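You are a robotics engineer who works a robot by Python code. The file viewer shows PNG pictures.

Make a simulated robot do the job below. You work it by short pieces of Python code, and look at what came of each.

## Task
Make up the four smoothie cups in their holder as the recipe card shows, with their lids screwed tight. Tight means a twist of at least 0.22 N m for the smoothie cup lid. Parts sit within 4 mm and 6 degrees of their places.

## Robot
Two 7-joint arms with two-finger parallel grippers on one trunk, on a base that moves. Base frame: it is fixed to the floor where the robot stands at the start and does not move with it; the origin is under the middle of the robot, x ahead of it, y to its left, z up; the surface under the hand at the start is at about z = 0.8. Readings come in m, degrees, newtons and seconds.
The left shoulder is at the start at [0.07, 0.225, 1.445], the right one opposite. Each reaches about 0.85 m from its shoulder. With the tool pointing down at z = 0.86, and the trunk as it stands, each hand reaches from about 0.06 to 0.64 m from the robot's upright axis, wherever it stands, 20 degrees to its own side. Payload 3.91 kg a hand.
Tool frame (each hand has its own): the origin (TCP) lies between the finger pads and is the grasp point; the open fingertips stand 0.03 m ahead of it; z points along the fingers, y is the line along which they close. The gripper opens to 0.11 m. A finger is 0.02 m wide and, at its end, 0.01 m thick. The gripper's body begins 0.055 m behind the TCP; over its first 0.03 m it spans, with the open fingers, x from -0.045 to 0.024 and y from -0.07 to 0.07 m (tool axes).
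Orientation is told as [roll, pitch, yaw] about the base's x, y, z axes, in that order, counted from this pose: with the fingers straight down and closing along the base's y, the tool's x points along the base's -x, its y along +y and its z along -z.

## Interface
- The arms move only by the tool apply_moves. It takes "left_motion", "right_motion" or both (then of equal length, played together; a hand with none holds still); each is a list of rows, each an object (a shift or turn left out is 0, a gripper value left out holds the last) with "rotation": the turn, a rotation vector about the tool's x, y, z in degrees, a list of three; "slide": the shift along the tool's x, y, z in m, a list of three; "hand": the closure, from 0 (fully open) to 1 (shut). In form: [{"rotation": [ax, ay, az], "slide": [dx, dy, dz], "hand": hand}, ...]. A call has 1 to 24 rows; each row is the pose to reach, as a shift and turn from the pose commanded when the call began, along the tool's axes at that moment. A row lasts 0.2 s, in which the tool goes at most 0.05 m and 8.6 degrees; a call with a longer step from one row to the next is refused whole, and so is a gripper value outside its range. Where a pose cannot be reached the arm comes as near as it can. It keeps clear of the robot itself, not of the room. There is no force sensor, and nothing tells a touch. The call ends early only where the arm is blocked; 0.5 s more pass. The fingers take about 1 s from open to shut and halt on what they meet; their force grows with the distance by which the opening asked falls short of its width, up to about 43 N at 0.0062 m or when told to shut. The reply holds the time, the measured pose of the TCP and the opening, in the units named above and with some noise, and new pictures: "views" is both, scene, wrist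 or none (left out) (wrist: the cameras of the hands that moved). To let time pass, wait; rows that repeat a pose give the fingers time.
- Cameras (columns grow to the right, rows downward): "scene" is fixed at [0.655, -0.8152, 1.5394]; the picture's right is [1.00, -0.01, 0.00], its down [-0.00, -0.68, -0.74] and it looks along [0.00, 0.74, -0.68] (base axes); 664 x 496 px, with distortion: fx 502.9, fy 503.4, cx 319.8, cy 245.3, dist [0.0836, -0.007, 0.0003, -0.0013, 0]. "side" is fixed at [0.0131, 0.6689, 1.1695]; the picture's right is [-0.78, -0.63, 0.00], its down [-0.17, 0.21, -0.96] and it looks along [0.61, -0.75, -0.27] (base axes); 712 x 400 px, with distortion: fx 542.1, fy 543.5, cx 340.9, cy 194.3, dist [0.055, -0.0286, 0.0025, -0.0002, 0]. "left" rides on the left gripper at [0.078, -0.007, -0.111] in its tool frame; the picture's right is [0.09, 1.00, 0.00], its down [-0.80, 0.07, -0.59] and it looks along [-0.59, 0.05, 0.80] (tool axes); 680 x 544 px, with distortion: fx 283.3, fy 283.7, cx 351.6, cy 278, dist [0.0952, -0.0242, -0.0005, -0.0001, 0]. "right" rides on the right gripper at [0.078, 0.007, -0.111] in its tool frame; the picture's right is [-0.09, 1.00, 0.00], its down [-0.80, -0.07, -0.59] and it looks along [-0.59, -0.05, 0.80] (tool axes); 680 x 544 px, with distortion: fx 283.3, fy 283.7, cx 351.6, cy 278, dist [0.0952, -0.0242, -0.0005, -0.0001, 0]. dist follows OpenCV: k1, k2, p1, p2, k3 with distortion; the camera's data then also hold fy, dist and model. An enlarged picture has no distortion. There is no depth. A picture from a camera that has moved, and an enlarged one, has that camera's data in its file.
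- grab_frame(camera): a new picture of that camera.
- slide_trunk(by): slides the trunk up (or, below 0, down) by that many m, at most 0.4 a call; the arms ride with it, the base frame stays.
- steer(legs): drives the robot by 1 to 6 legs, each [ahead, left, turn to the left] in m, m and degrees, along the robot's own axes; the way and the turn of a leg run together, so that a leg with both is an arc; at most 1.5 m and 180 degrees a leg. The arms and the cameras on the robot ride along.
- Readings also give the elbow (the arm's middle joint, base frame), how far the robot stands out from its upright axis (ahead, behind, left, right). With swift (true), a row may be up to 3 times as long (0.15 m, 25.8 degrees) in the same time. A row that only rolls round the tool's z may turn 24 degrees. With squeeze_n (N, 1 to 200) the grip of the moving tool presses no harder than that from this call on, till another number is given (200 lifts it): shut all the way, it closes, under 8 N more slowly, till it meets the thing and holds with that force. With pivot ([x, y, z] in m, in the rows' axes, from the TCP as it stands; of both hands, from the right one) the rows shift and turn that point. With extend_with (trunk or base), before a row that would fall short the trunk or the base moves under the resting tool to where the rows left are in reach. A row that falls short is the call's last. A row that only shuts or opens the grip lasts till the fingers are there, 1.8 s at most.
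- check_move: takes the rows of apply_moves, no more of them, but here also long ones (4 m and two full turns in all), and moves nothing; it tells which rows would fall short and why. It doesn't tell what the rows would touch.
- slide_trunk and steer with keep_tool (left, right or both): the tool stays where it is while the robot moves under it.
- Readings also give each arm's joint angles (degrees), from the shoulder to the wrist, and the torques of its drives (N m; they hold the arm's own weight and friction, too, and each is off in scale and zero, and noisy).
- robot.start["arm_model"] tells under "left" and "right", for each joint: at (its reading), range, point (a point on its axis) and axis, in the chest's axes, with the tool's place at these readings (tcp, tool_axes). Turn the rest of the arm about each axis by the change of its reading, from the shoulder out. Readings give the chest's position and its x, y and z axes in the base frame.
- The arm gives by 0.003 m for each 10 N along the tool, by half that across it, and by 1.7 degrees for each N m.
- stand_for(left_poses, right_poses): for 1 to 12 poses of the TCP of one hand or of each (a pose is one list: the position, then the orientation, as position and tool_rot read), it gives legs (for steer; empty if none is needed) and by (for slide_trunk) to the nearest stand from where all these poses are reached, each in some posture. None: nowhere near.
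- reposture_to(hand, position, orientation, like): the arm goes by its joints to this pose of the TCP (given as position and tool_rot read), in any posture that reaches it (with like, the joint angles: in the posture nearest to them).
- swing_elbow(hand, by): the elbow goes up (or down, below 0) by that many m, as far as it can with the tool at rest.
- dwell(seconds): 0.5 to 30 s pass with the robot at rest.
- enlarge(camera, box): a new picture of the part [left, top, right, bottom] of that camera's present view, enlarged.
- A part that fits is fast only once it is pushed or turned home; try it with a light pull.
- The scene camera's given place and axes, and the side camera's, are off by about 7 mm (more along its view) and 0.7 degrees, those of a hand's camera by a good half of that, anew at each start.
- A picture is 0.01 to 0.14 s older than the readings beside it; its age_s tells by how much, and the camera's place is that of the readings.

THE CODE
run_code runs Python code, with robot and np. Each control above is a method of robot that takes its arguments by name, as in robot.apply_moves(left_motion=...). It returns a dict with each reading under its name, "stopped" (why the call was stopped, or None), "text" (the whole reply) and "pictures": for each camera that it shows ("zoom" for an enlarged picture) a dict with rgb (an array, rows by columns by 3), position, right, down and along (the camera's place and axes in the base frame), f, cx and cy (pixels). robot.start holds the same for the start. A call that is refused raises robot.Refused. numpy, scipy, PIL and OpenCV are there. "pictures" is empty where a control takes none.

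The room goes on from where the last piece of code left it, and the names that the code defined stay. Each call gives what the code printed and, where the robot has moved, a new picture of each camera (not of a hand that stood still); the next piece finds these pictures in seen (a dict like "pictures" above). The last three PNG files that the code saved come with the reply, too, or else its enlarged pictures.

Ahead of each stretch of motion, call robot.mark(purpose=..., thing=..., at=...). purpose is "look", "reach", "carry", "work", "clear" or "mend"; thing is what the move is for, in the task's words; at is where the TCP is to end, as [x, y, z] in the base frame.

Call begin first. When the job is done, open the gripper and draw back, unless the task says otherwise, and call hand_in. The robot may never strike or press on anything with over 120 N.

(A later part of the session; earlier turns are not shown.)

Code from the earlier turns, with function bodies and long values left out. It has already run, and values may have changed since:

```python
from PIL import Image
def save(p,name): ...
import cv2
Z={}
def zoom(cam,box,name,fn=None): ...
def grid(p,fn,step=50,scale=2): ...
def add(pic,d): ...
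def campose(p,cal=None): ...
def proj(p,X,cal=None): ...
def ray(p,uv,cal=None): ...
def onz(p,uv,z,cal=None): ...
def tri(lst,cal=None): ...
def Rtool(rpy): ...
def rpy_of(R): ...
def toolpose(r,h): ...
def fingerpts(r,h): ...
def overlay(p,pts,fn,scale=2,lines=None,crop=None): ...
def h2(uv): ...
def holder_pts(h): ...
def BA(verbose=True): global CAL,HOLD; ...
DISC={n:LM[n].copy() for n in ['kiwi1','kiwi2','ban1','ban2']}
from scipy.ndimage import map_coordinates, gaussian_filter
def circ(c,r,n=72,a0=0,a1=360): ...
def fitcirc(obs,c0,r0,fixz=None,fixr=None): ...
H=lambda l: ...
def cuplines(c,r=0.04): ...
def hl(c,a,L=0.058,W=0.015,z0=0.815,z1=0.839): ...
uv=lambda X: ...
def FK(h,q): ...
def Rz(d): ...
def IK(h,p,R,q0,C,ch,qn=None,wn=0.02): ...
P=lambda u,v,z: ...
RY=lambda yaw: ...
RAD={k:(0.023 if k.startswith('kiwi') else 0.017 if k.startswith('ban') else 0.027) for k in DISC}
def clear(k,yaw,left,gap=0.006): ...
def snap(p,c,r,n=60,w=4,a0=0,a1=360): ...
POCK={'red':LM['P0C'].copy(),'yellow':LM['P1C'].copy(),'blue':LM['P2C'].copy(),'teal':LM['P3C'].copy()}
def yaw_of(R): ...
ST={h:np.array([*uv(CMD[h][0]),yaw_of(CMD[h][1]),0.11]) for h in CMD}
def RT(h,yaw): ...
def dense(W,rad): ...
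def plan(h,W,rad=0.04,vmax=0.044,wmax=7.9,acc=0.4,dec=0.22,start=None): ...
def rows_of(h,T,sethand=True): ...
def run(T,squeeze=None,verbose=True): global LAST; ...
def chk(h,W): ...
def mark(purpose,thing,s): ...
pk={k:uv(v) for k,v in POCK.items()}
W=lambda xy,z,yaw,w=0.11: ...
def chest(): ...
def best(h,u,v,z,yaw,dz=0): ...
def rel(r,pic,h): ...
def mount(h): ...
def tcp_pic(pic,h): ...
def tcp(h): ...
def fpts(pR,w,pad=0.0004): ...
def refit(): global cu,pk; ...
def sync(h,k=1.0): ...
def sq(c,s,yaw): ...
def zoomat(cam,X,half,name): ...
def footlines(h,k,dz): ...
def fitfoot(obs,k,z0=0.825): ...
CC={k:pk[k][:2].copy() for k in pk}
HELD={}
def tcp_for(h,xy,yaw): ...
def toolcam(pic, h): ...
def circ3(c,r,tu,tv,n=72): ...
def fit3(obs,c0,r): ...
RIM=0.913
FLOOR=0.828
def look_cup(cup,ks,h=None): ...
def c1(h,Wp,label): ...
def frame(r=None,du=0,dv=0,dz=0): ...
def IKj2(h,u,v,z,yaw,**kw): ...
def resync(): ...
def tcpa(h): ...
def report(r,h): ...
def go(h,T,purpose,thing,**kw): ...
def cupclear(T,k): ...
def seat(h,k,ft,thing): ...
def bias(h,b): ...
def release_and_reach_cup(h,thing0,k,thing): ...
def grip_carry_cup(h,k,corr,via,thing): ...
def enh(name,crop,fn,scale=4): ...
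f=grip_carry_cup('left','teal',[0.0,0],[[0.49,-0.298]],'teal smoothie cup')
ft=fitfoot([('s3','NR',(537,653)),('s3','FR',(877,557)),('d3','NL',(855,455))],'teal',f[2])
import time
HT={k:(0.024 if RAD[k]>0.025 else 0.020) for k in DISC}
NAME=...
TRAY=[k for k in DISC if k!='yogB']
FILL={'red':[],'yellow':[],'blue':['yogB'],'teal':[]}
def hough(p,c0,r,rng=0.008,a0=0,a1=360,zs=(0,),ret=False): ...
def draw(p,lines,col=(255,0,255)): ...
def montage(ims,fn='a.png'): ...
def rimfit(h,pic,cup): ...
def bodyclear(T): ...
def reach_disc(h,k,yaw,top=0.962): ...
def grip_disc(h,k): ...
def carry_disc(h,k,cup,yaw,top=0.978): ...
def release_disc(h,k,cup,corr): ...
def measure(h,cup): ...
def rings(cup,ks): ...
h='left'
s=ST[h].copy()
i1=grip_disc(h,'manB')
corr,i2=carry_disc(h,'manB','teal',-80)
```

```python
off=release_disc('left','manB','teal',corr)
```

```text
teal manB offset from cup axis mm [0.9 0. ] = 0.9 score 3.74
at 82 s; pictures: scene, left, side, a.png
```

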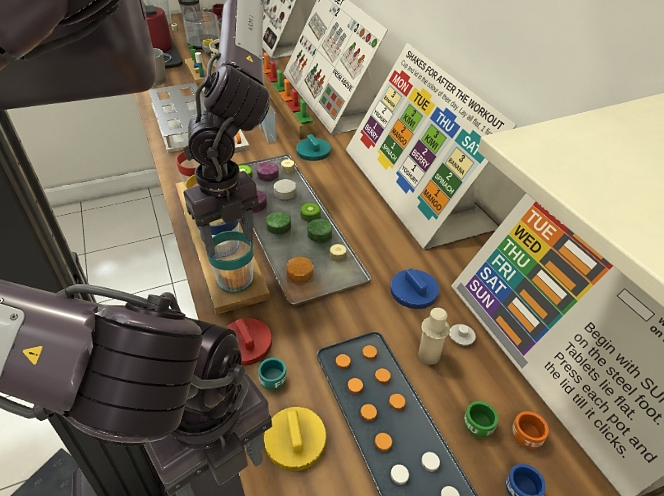

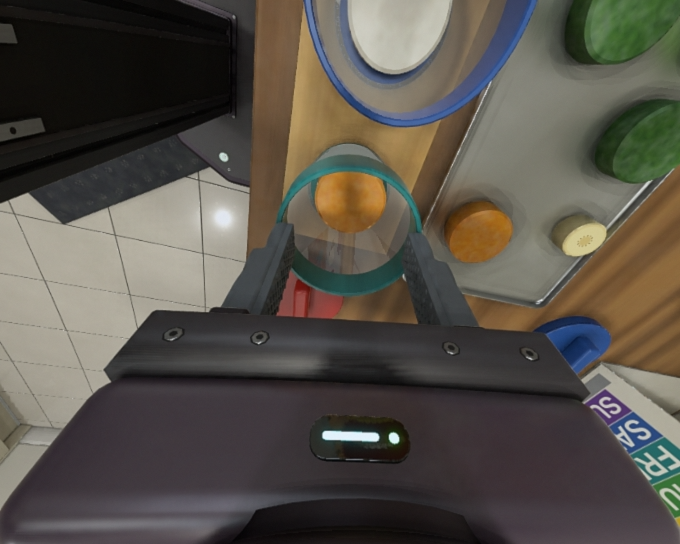

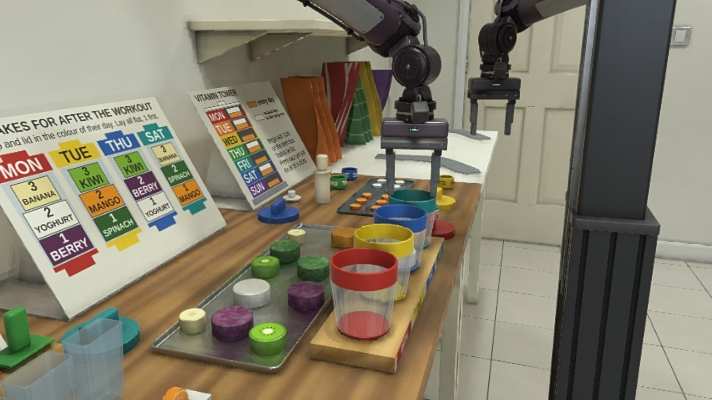

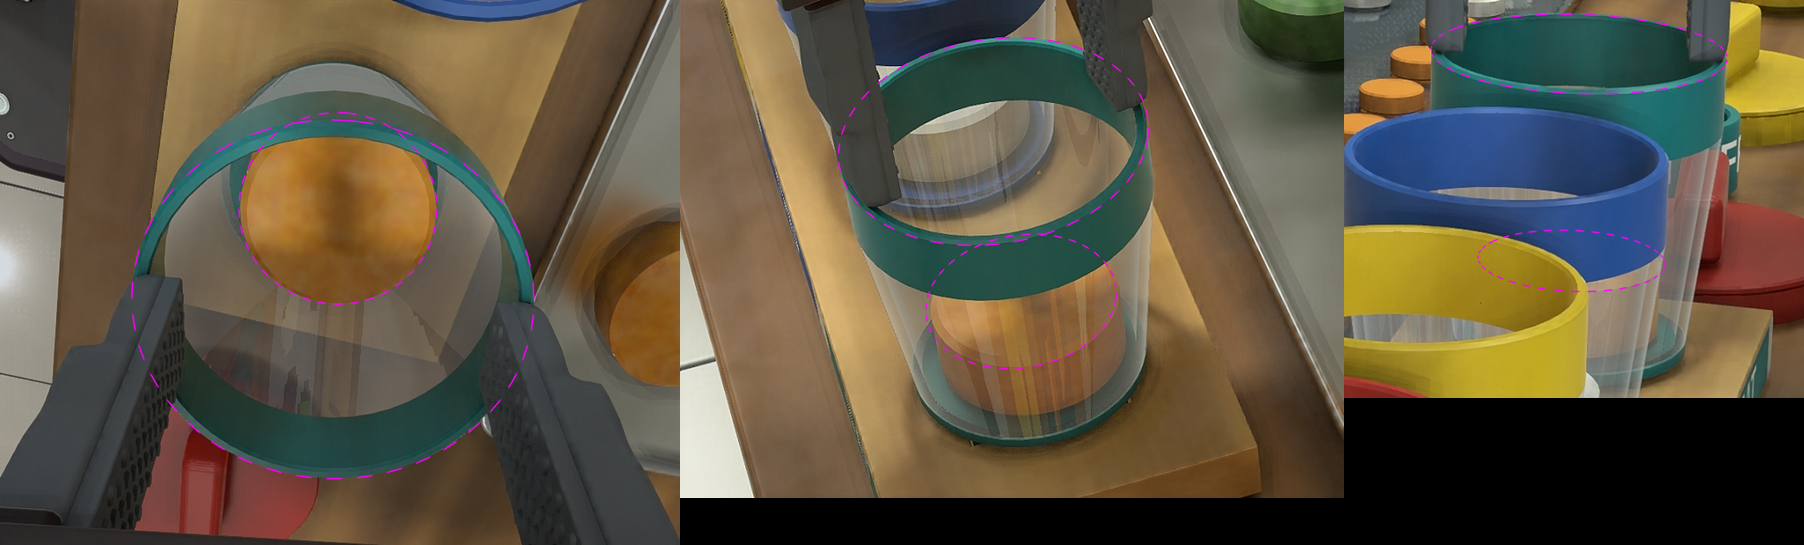

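```python
def cycle(h,k,cup,yaw,yaw2=None):
    reach_disc(h,k,yaw); grip_disc(h,k); corr,i2=carry_disc(h,k,cup,yaw if yaw2 is None else yaw2)
    if np.linalg.norm(corr)>0.0029: montage([i2]); raise RuntimeError('look first')
    return release_disc(h,k,cup,corr)
bias('left',[0,0.0006,0])
off=cycle('left','spiB','teal',-90,-85)
```

```text
spiB finger clearance mm 29
11 rows; body clearance 97
left t 84.6 uvz [ 0.6261 -0.2153  0.8479] err mm [ 0.8 -2.2 -1.1] rot err [-0.2 -0.2  0.2] w 0.0684 q [64.1, 16.0, -120.5, 72.7, -47.1, -14.6, 59.0] tau [14.41, -0.89, 5.71, 1.37, 0.11, 0.03, -0.04] 
w 0.0525 disc top in tool by pose [ 1.3  0.  20.4] by picture [ 1.3 -0.1]
left t 88.6 uvz [ 0.4172 -0.2996  0.9438] err mm [ 0.6 -0.3 -1.2] rot err [-0.3 -0.1 -0.2] w 0.0525 q [61.1, 7.4, -117.8, 107.2, -68.5, -37.2, 105.3] tau [9.94, -1.76, 6.3, 5.13, 0.14, -0.16, -0.04] 
cup - disc by picture [-1.3  1.2] by pose [-0.6  0.4] tips above rim 0.8
teal spiB offset from cup axis mm [-5.7 -3.5] = 6.7 score 3.86
at 90 s; pictures: scene, left, side, a.png
```

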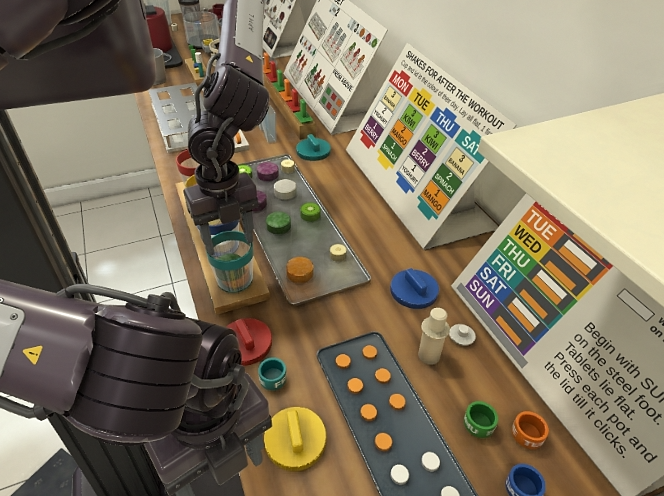

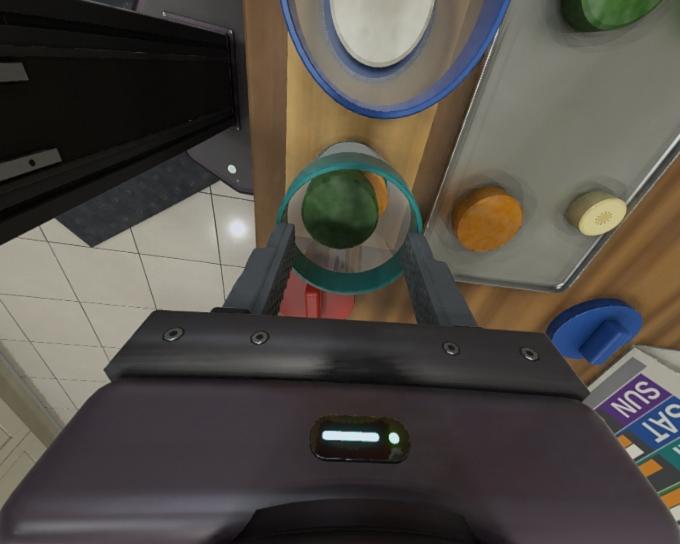

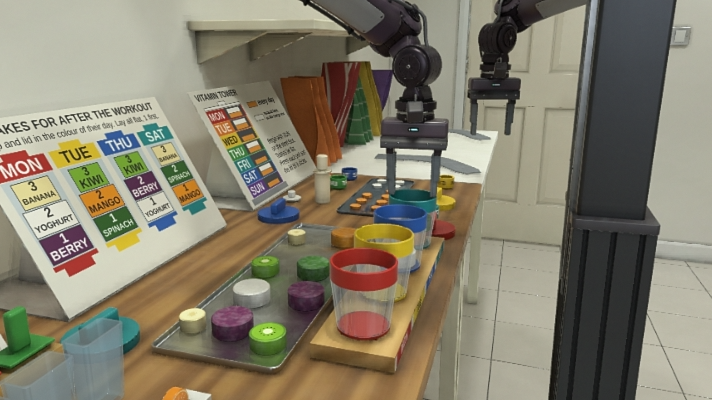

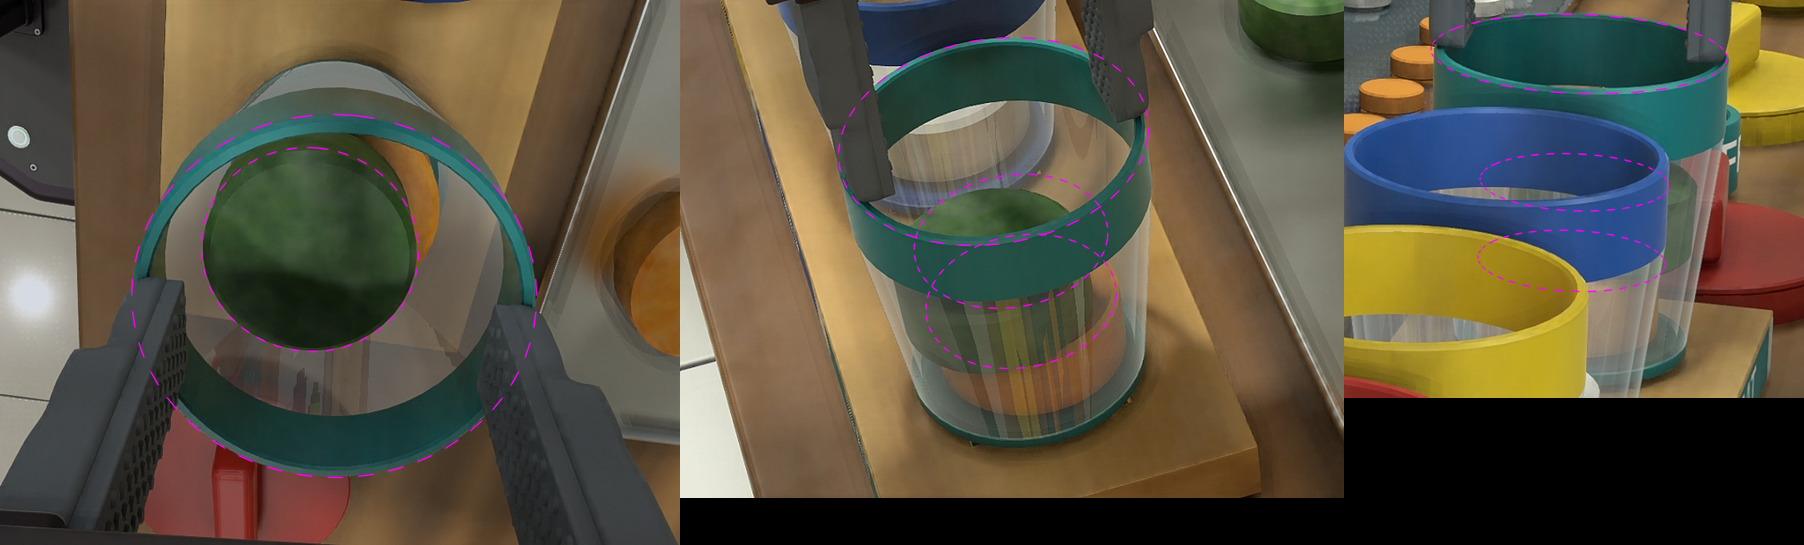

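```python
def nudge(h,cup,off,gain=1.05,press=0.0016):
    k=FILL[cup][-1]; s=ST[h].copy(); p,R=tcpa(h); err=uv(p)-s[:3]; off=np.array(off)
    zt=FLOOR+sum(HT[j] for j in FILL[cup]); zp=zt+0.03-press-0.6*err[2]; a=CC[cup]-0.6*err[:2]+0.7*off
    mark('mend',NAME[k[:3]],W(a-gain*off,zp,s[3]))
    run({h:[W(s,s[2],s[3],0.018)]},verbose=False)
    T=plan(h,[W(a,zp,s[3],0.018)],dec=0.15); T=np.vstack([T,[W(a-off*gain*f,zp,s[3],0.018) for f in(0.25,0.7,1)]])
    run({h:T}); L=rings(cup,FILL[cup])
    for _ in range(2): pic=zoomat('scene',P(*CC[cup],0.87),50,'scp')
    montage([draw(zoomat(h,P(*CC[cup],0.885),125,'rh'),L),draw(pic,L),draw(zoomat('side',P(*CC[cup],0.868),{'red':85,'yellow':75,'blue':65,'teal':58}[cup],'dc'),L)[:,130:590]])
nudge('left','teal',off)
```

```text
left t 95.8 uvz [ 0.419  -0.2972  0.9054] err mm [ 0.9 -1.1  0.7] rot err [-0.  -0.  -0.2] w 0.02 q [58.2, 7.5, -121.1, 100.7, -61.3, -38.0, 97.8] tau [8.8, -1.89, 4.74, 2.94, 0.03, -0.05, -0.01]
at 96 s; pictures: scene, left, side, a.png
```

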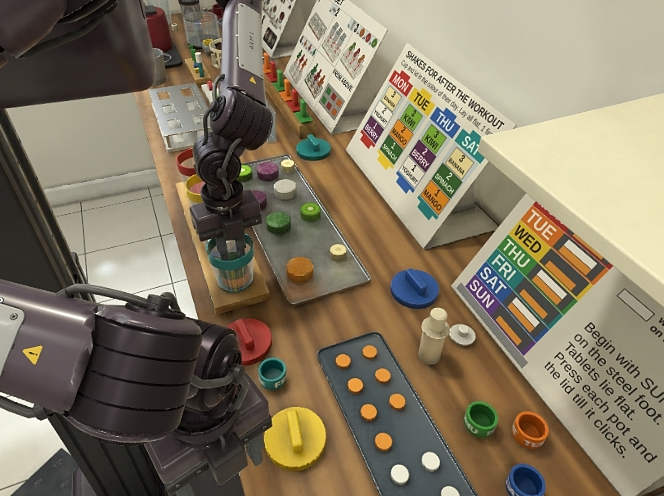

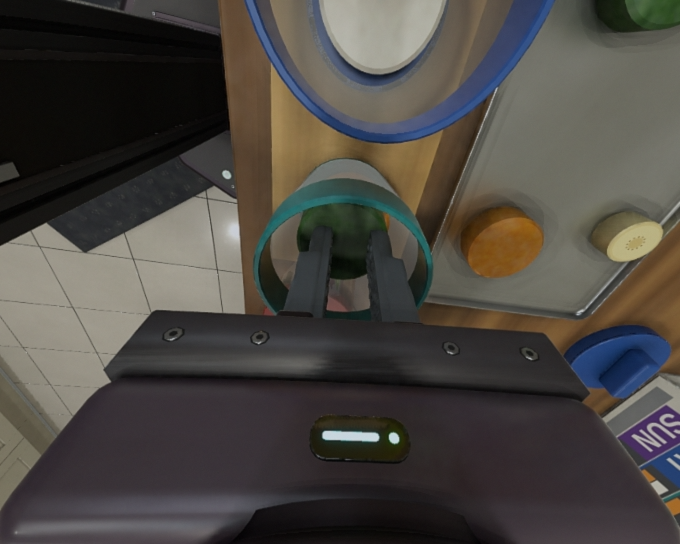

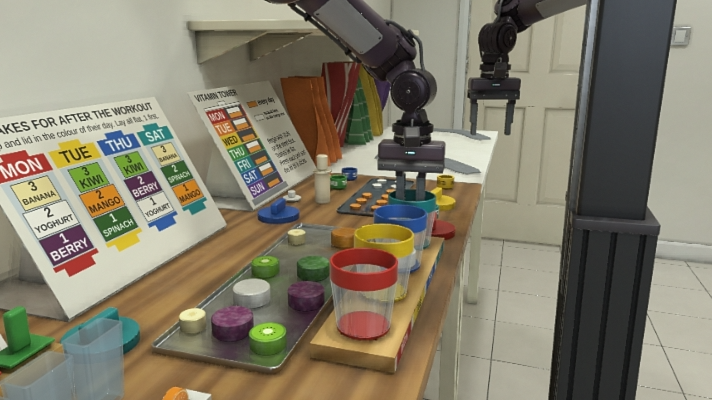

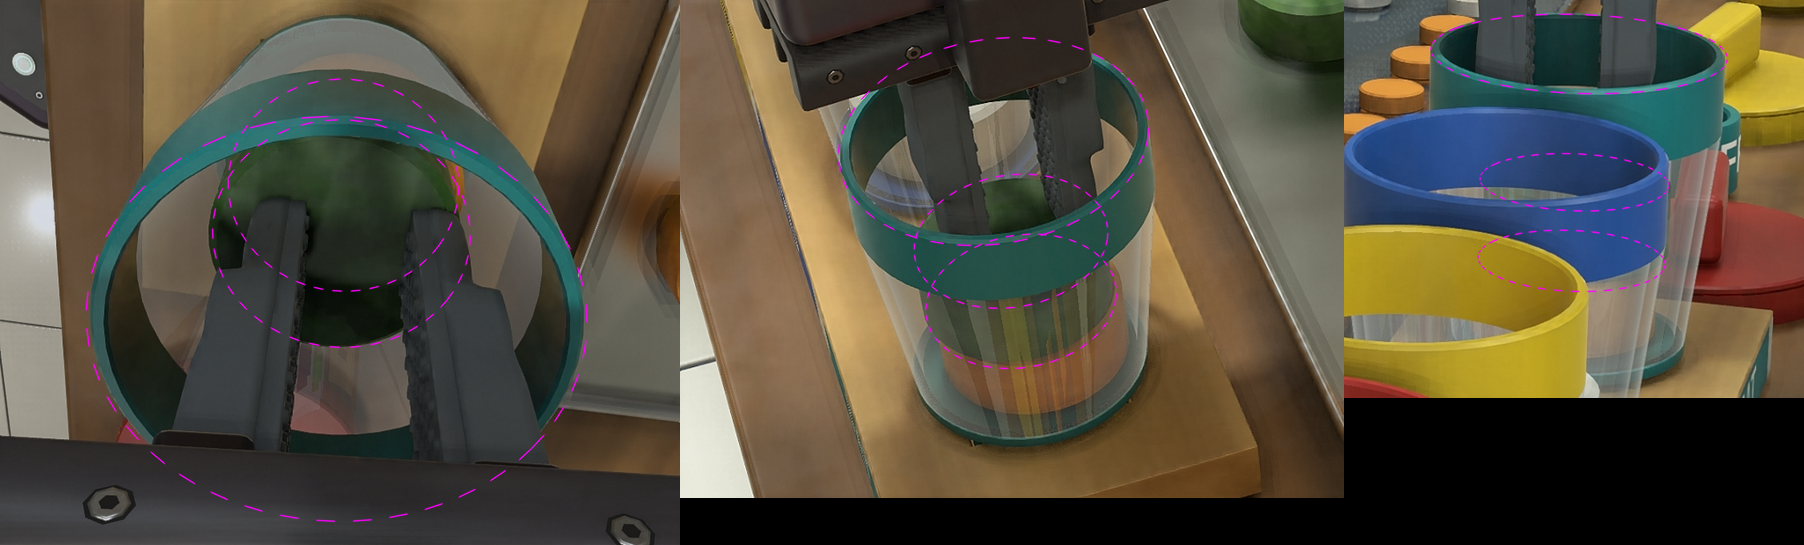

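```python
CC['teal']=CC['teal']+[0.0005,0]
off=cycle('left','ban2','teal',-85)
```

```text
ban2 finger clearance mm 31
12 rows; body clearance 106
left t 98.8 uvz [ 0.6353 -0.2924  0.8451] err mm [ 0.2 -0.9 -0.3] rot err [-0.1 -0.  -0.3] w 0.0479 q [60.9, 2.3, -118.1, 59.1, -51.0, -12.2, 65.4] tau [15.55, -2.02, 5.94, 1.51, 0.04, -0.13, -0.01] 
w 0.0331 disc top in tool by pose [ 0.8  0.  20.6] by picture [ 0.9 -0.1]
left t 103.0 uvz [ 0.4169 -0.2999  0.918 ] err mm [-0.2 -1.  -1.1] rot err [-0.3 -0.1  0. ] w 0.0331 q [59.0, 7.4, -119.9, 103.0, -63.7, -38.1, 100.6] tau [9.99, -1.88, 6.07, 4.37, 0.14, -0.15, -0.03] 
cup - disc by picture [-0.7  1.9] by pose [0.1 1.1] tips above rim -25.0
teal ban2 offset from cup axis mm [-0.1 -0. ] = 0.1 score 3.65
at 104 s; pictures: scene, left, side, a.png
```

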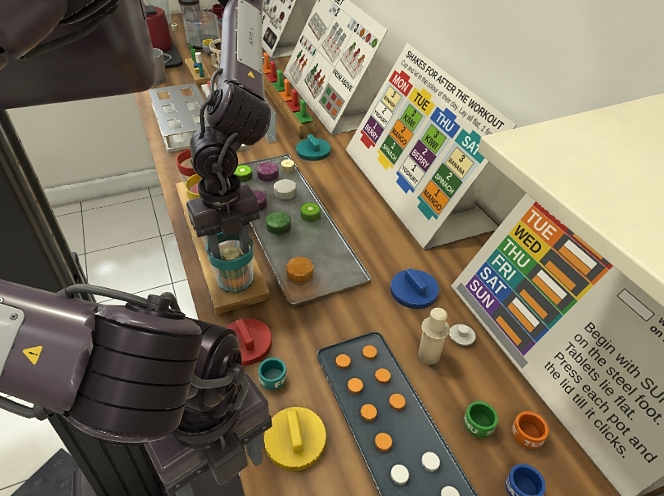

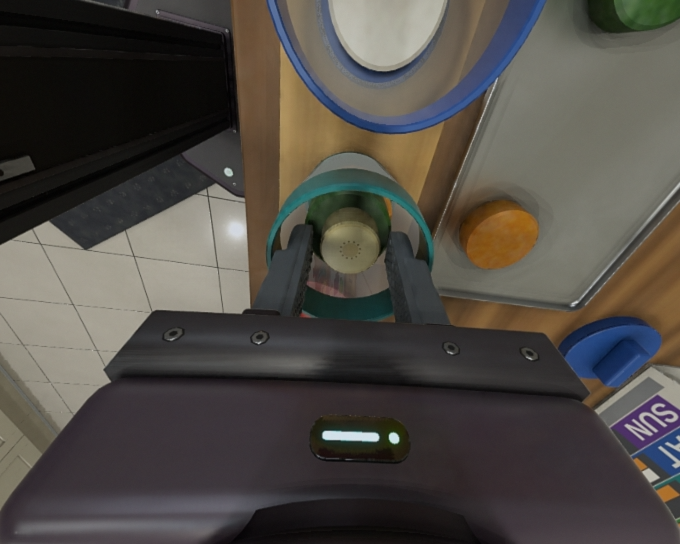

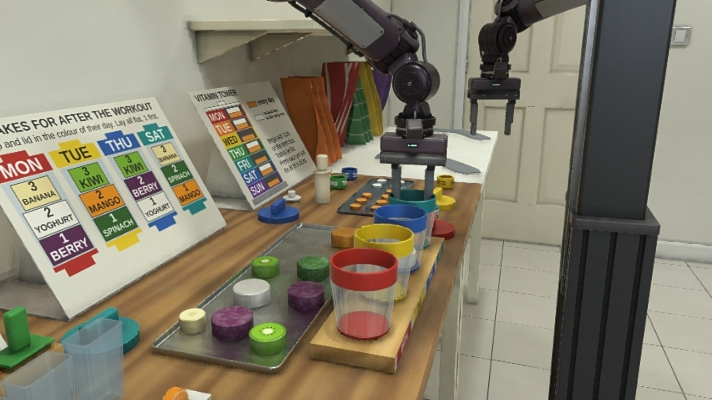

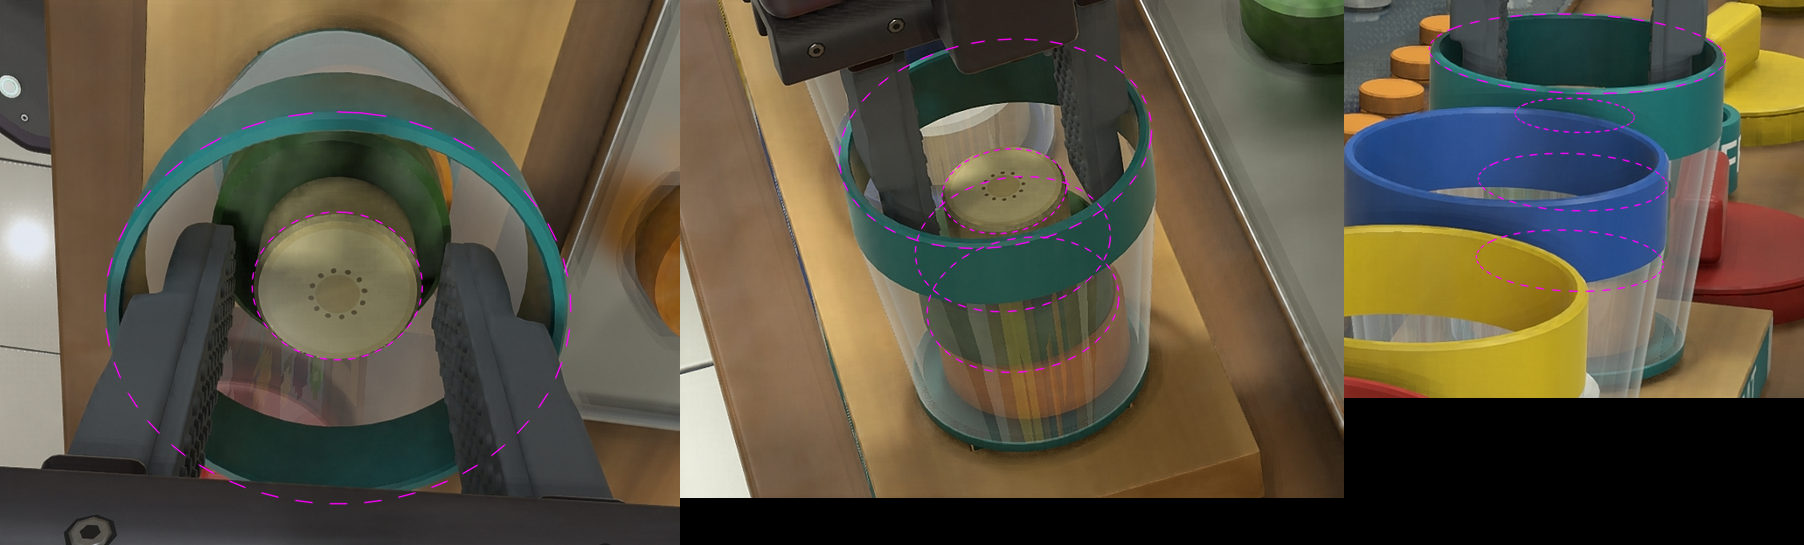

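```python
bias('left',[0.0002,-0.0008,-0.0004])
off=cycle('left','spiA','yellow',-50)
```

```text
spiA finger clearance mm 17
11 rows; body clearance 23
left t 106.8 uvz [ 0.5505 -0.157   0.8476] err mm [ 1.  -0.2 -1.4] rot err [-0.3 -0.   0. ] w 0.0679 q [58.6, 32.0, -117.6, 89.7, -44.2, -26.8, 94.0] tau [12.42, 1.44, 5.59, 3.41, 0.09, -0.15, -0.03] 
w 0.0529 disc top in tool by pose [-0.1  0.  20.7] by picture [0.8 0.2]
left t 110.9 uvz [ 0.4184 -0.09    0.9445] err mm [ 1.6  0.8 -0.5] rot err [-0.1 -0.1 -0.1] w 0.0529 q [62.4, 58.8, -124.8, 125.9, -43.2, -43.9, 92.9] tau [6.69, 4.05, 3.78, 4.89, 0.13, 0.0, -0.06] 
cup - disc by picture [-1.6  0.5] by pose [-1.6 -0.8] tips above rim 1.5
yellow spiA offset from cup axis mm [-1.9 -0.1] = 1.9 score 3.76
at 113 s; pictures: scene, left, side, a.png
```

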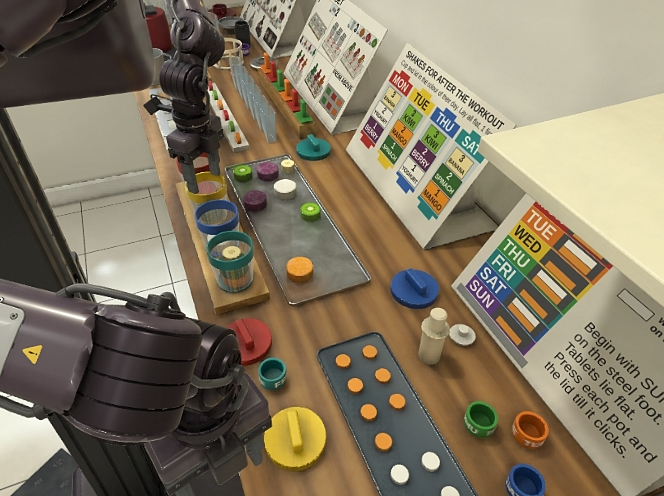

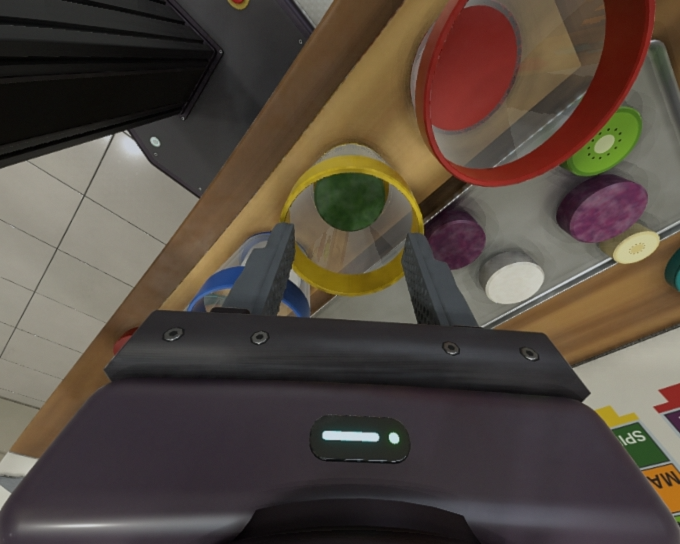

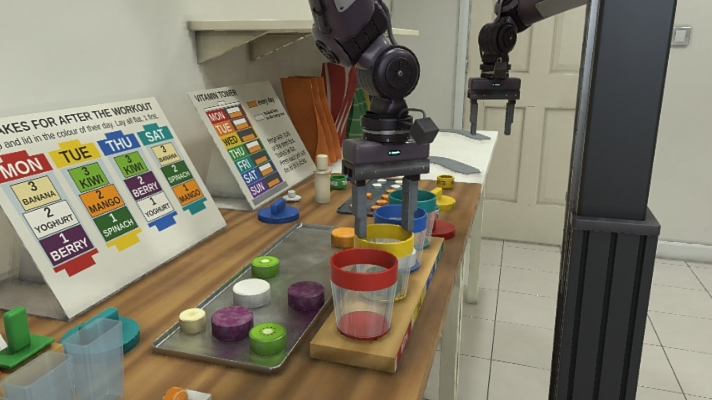

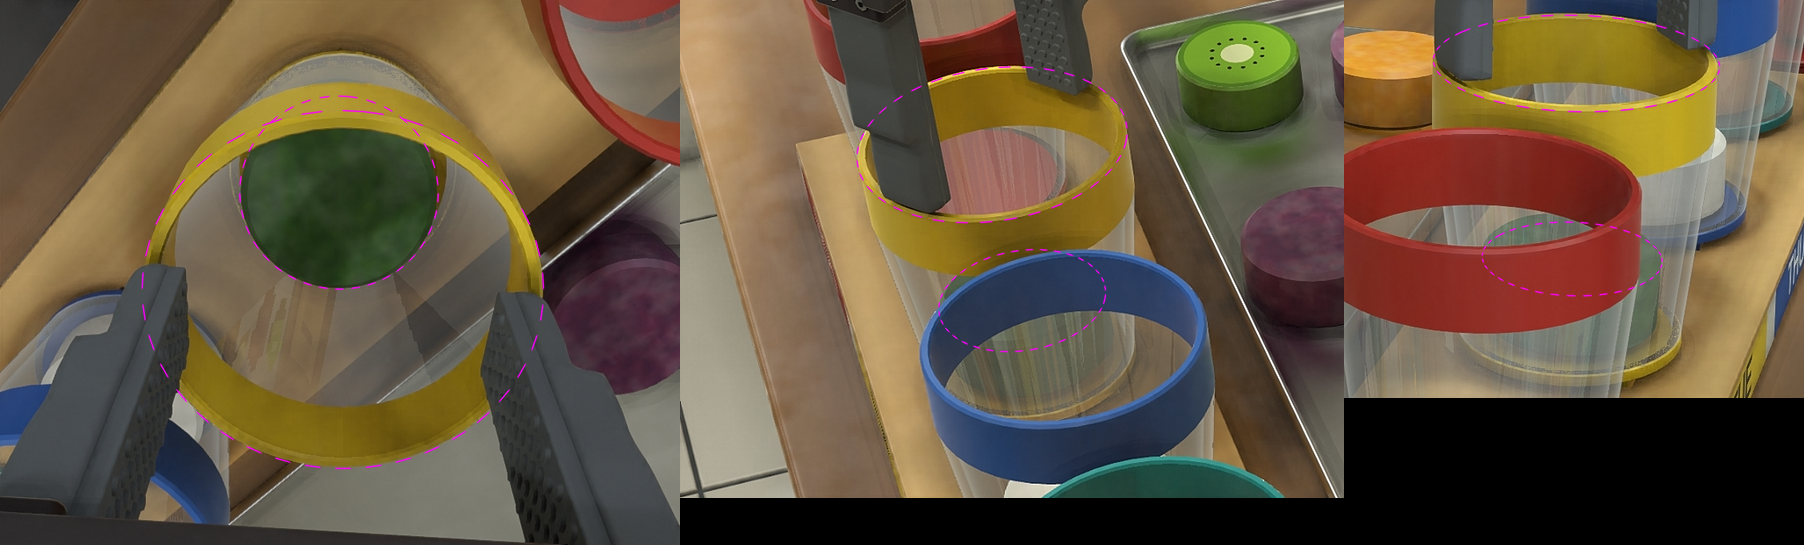

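```python
off=measure('left','yellow')
overlay(zoomat('side',P(*CC['yellow'],0.85),55,'dc'),None,'b.png',lines=[circ(P(*(CC['yellow']+off),FLOOR+0.0222),0.027),circ(P(*(CC['yellow']+off),FLOOR+0.0018),0.027)])
```

```text
yellow spiA offset from cup axis mm [-1.9 -0.1] = 1.9 score 3.76
at 113 s; pictures: a.png, b.png
```

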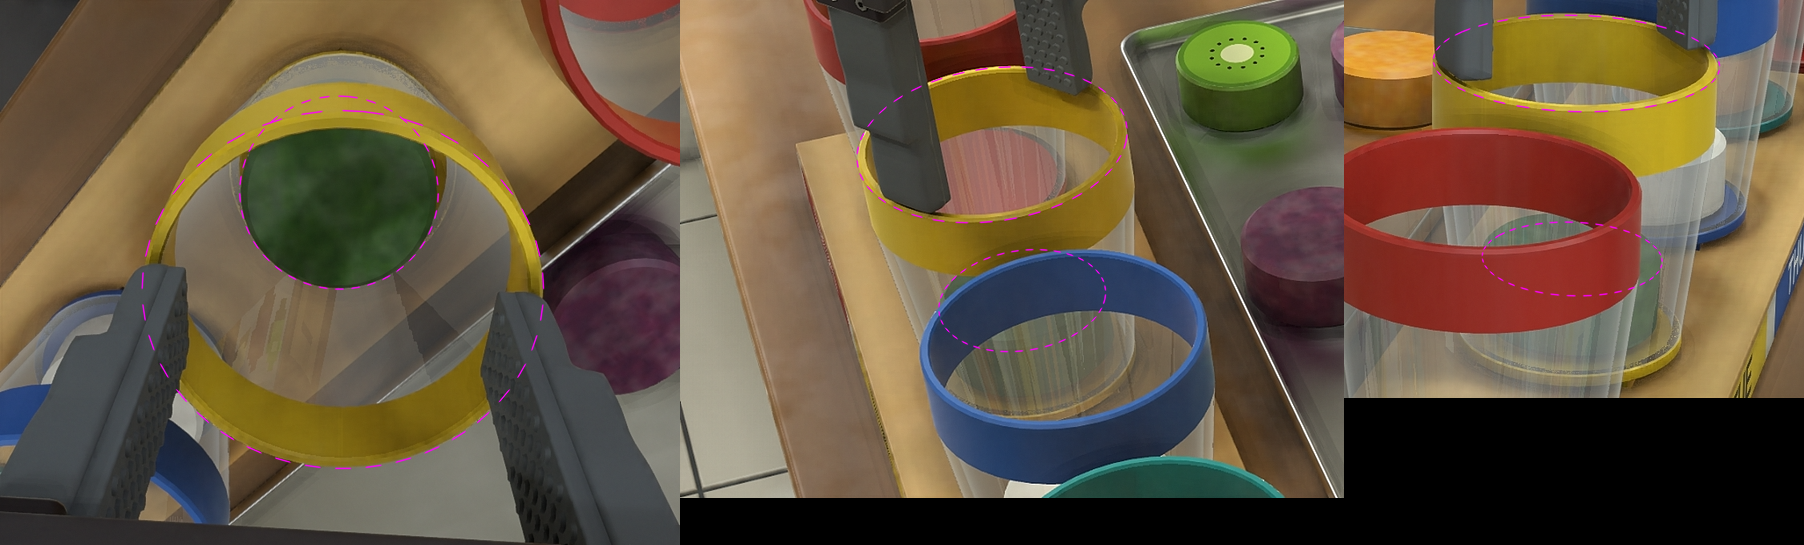

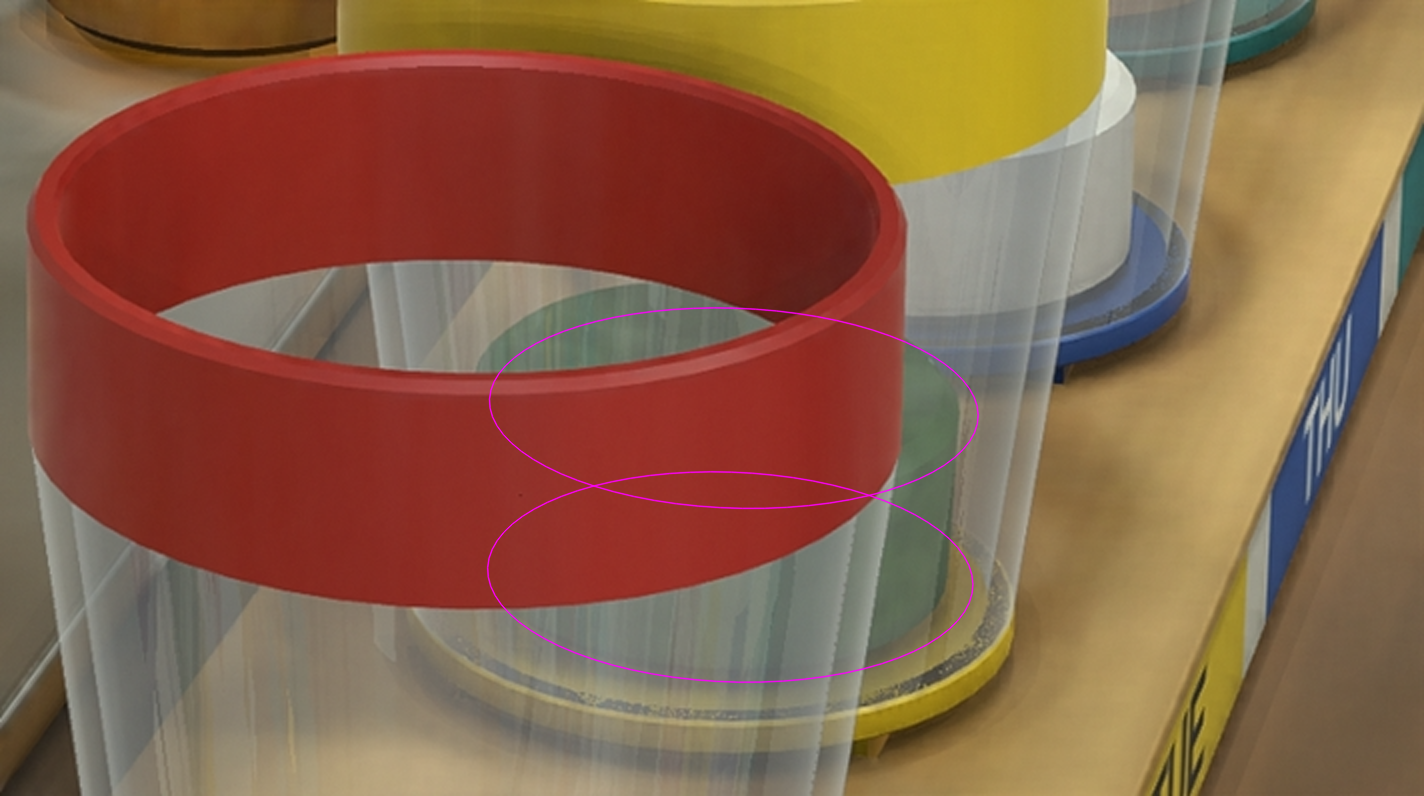

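```python
print(Z['dc']['age_s'],Z['scp']['age_s'],Z['rh']['age_s'])
h='left'; bias(h,[0.0008,0,-0.0005])
reach_disc(h,'manA',-50); grip_disc(h,'manA')
L=[circ(P(*CC['yellow'],FLOOR+0.0222),0.027),circ(P(*CC['yellow'],FLOOR+0.0018),0.027),circ(P(*CC['yellow'],FLOOR),0.034)]
montage([draw(zoomat('side',P(*CC['yellow'],0.85),55,'dc'),L),draw(zoomat('scene',P(*CC['yellow'],0.85),35,'scp'),L)])
```

```text
0.105 0.103 0.049
manA finger clearance mm 120
11 rows; body clearance 28
left t 115.4 uvz [ 0.5427 -0.31    0.8488] err mm [-1.2  0.4 -0.2] rot err [-0.1 -0.1 -0.1] w 0.0682 q [54.0, 7.0, -112.0, 74.3, -54.8, -28.5, 106.0] tau [12.83, -2.6, 5.99, 3.75, 0.1, -0.13, 0.02] 
w 0.0528 disc top in tool by pose [-1.4  0.  21.2] by picture [-0.6 -0.1]
at 117 s; pictures: scene, left, side, a.png
```

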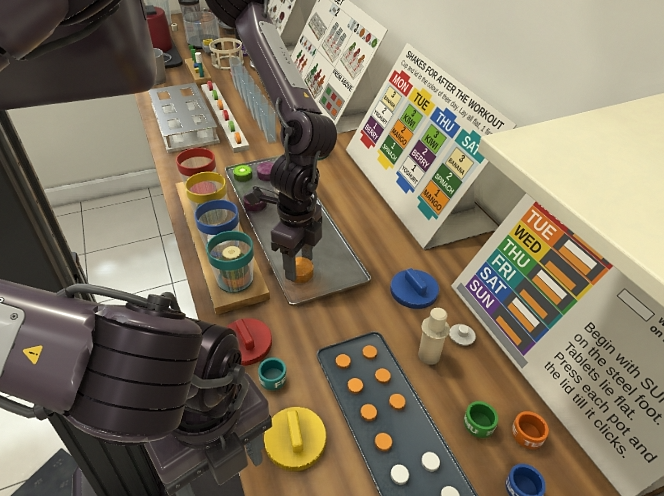

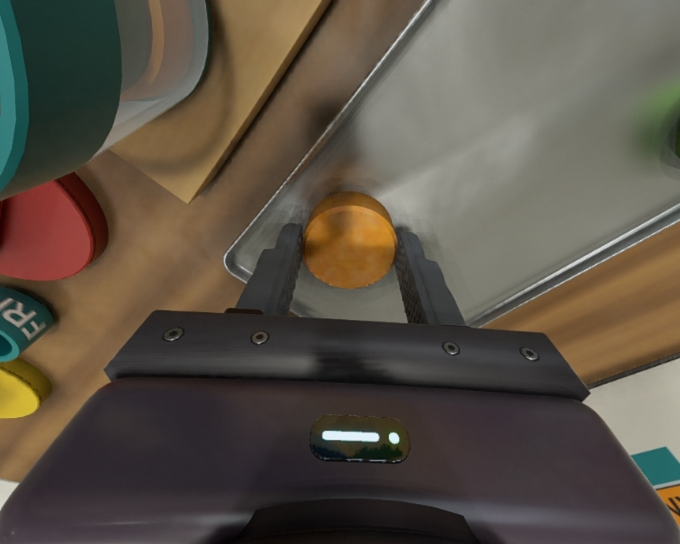

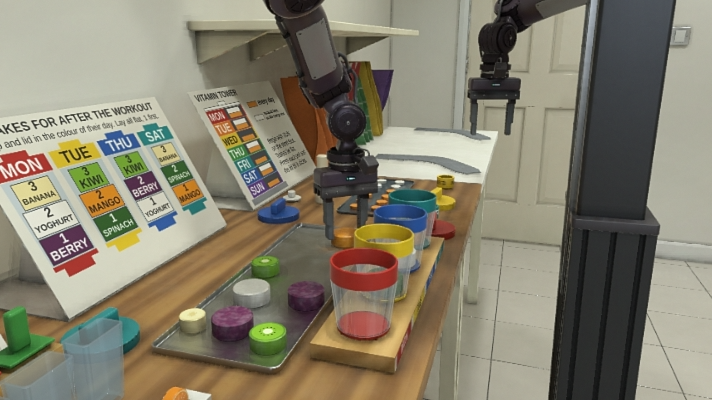

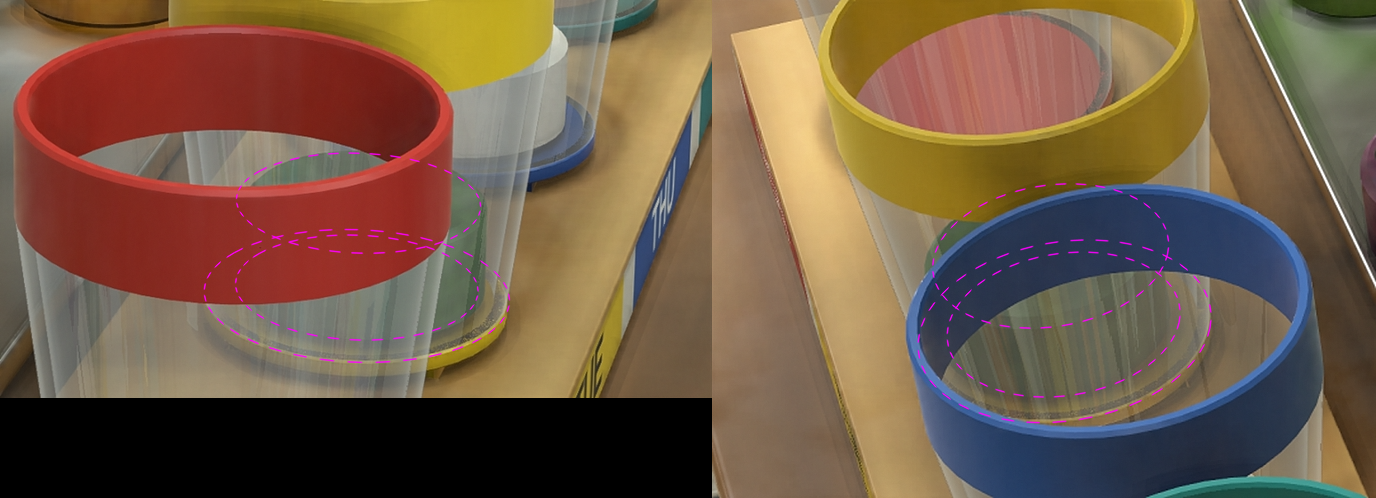

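```python
h='left'; corr,i2=carry_disc(h,'manA','yellow',-50)
assert np.linalg.norm(corr)<0.0029
off=release_disc(h,'manA','yellow',corr)
```

```text
left t 120.4 uvz [ 0.4158 -0.0911  0.946 ] err mm [-0.2 -1.3  1. ] rot err [-0.3 -0.3 -0.1] w 0.0528 q [60.4, 60.3, -122.4, 126.6, -43.7, -44.6, 91.7] tau [7.01, 2.95, 4.08, 5.42, -0.05, -0.15, 0.05] 
cup - disc by picture [-0.4  1.5] by pose [0.1 1.4] tips above rim 3.0
yellow manA offset from cup axis mm [1.5 7.3] = 7.5 score 3.64
at 122 s; pictures: scene, left, side, a.png
```

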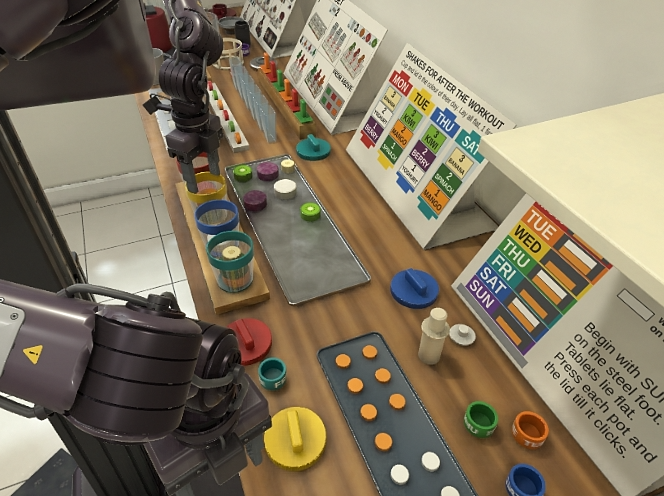

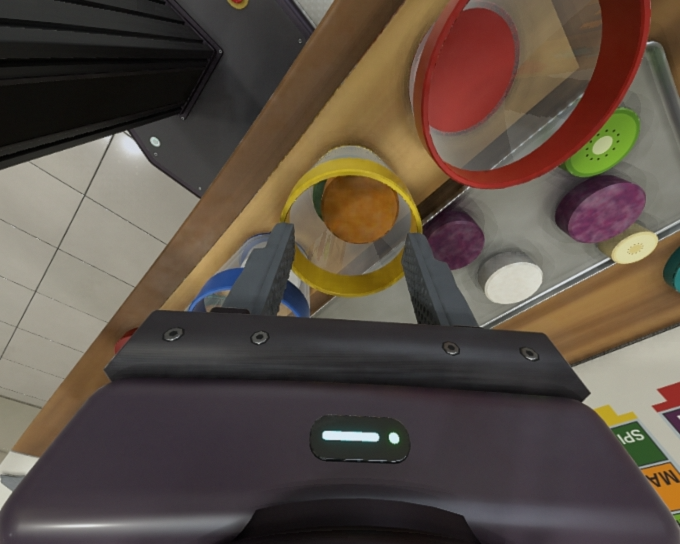

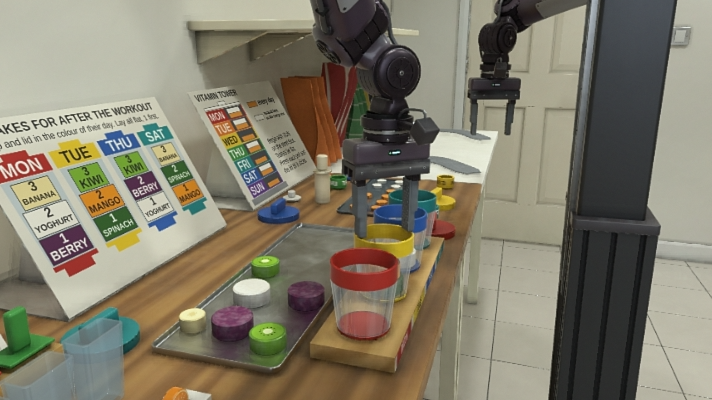

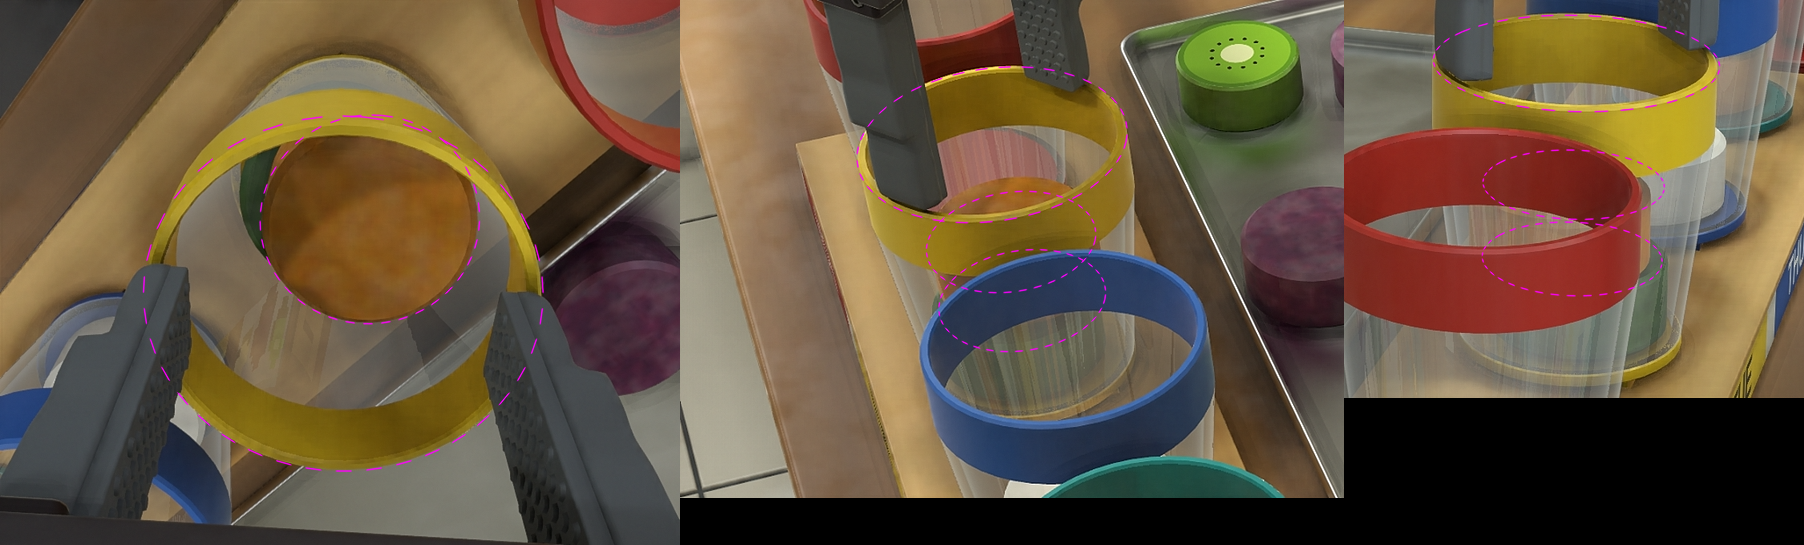

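```python
nudge('left','yellow',off,gain=1.05,press=0.002)
```

```text
left t 127.1 uvz [ 0.4162 -0.0931  0.9061] err mm [-0.2 -0.2  2.2] rot err [ 0.1 -0.1 -0. ] w 0.0234 q [55.4, 55.8, -122.1, 118.8, -37.8, -44.1, 87.7] tau [6.04, 2.39, 3.07, 3.87, 0.49, 0.46, 0.05]
at 127 s; pictures: scene, left, side, a.png
```

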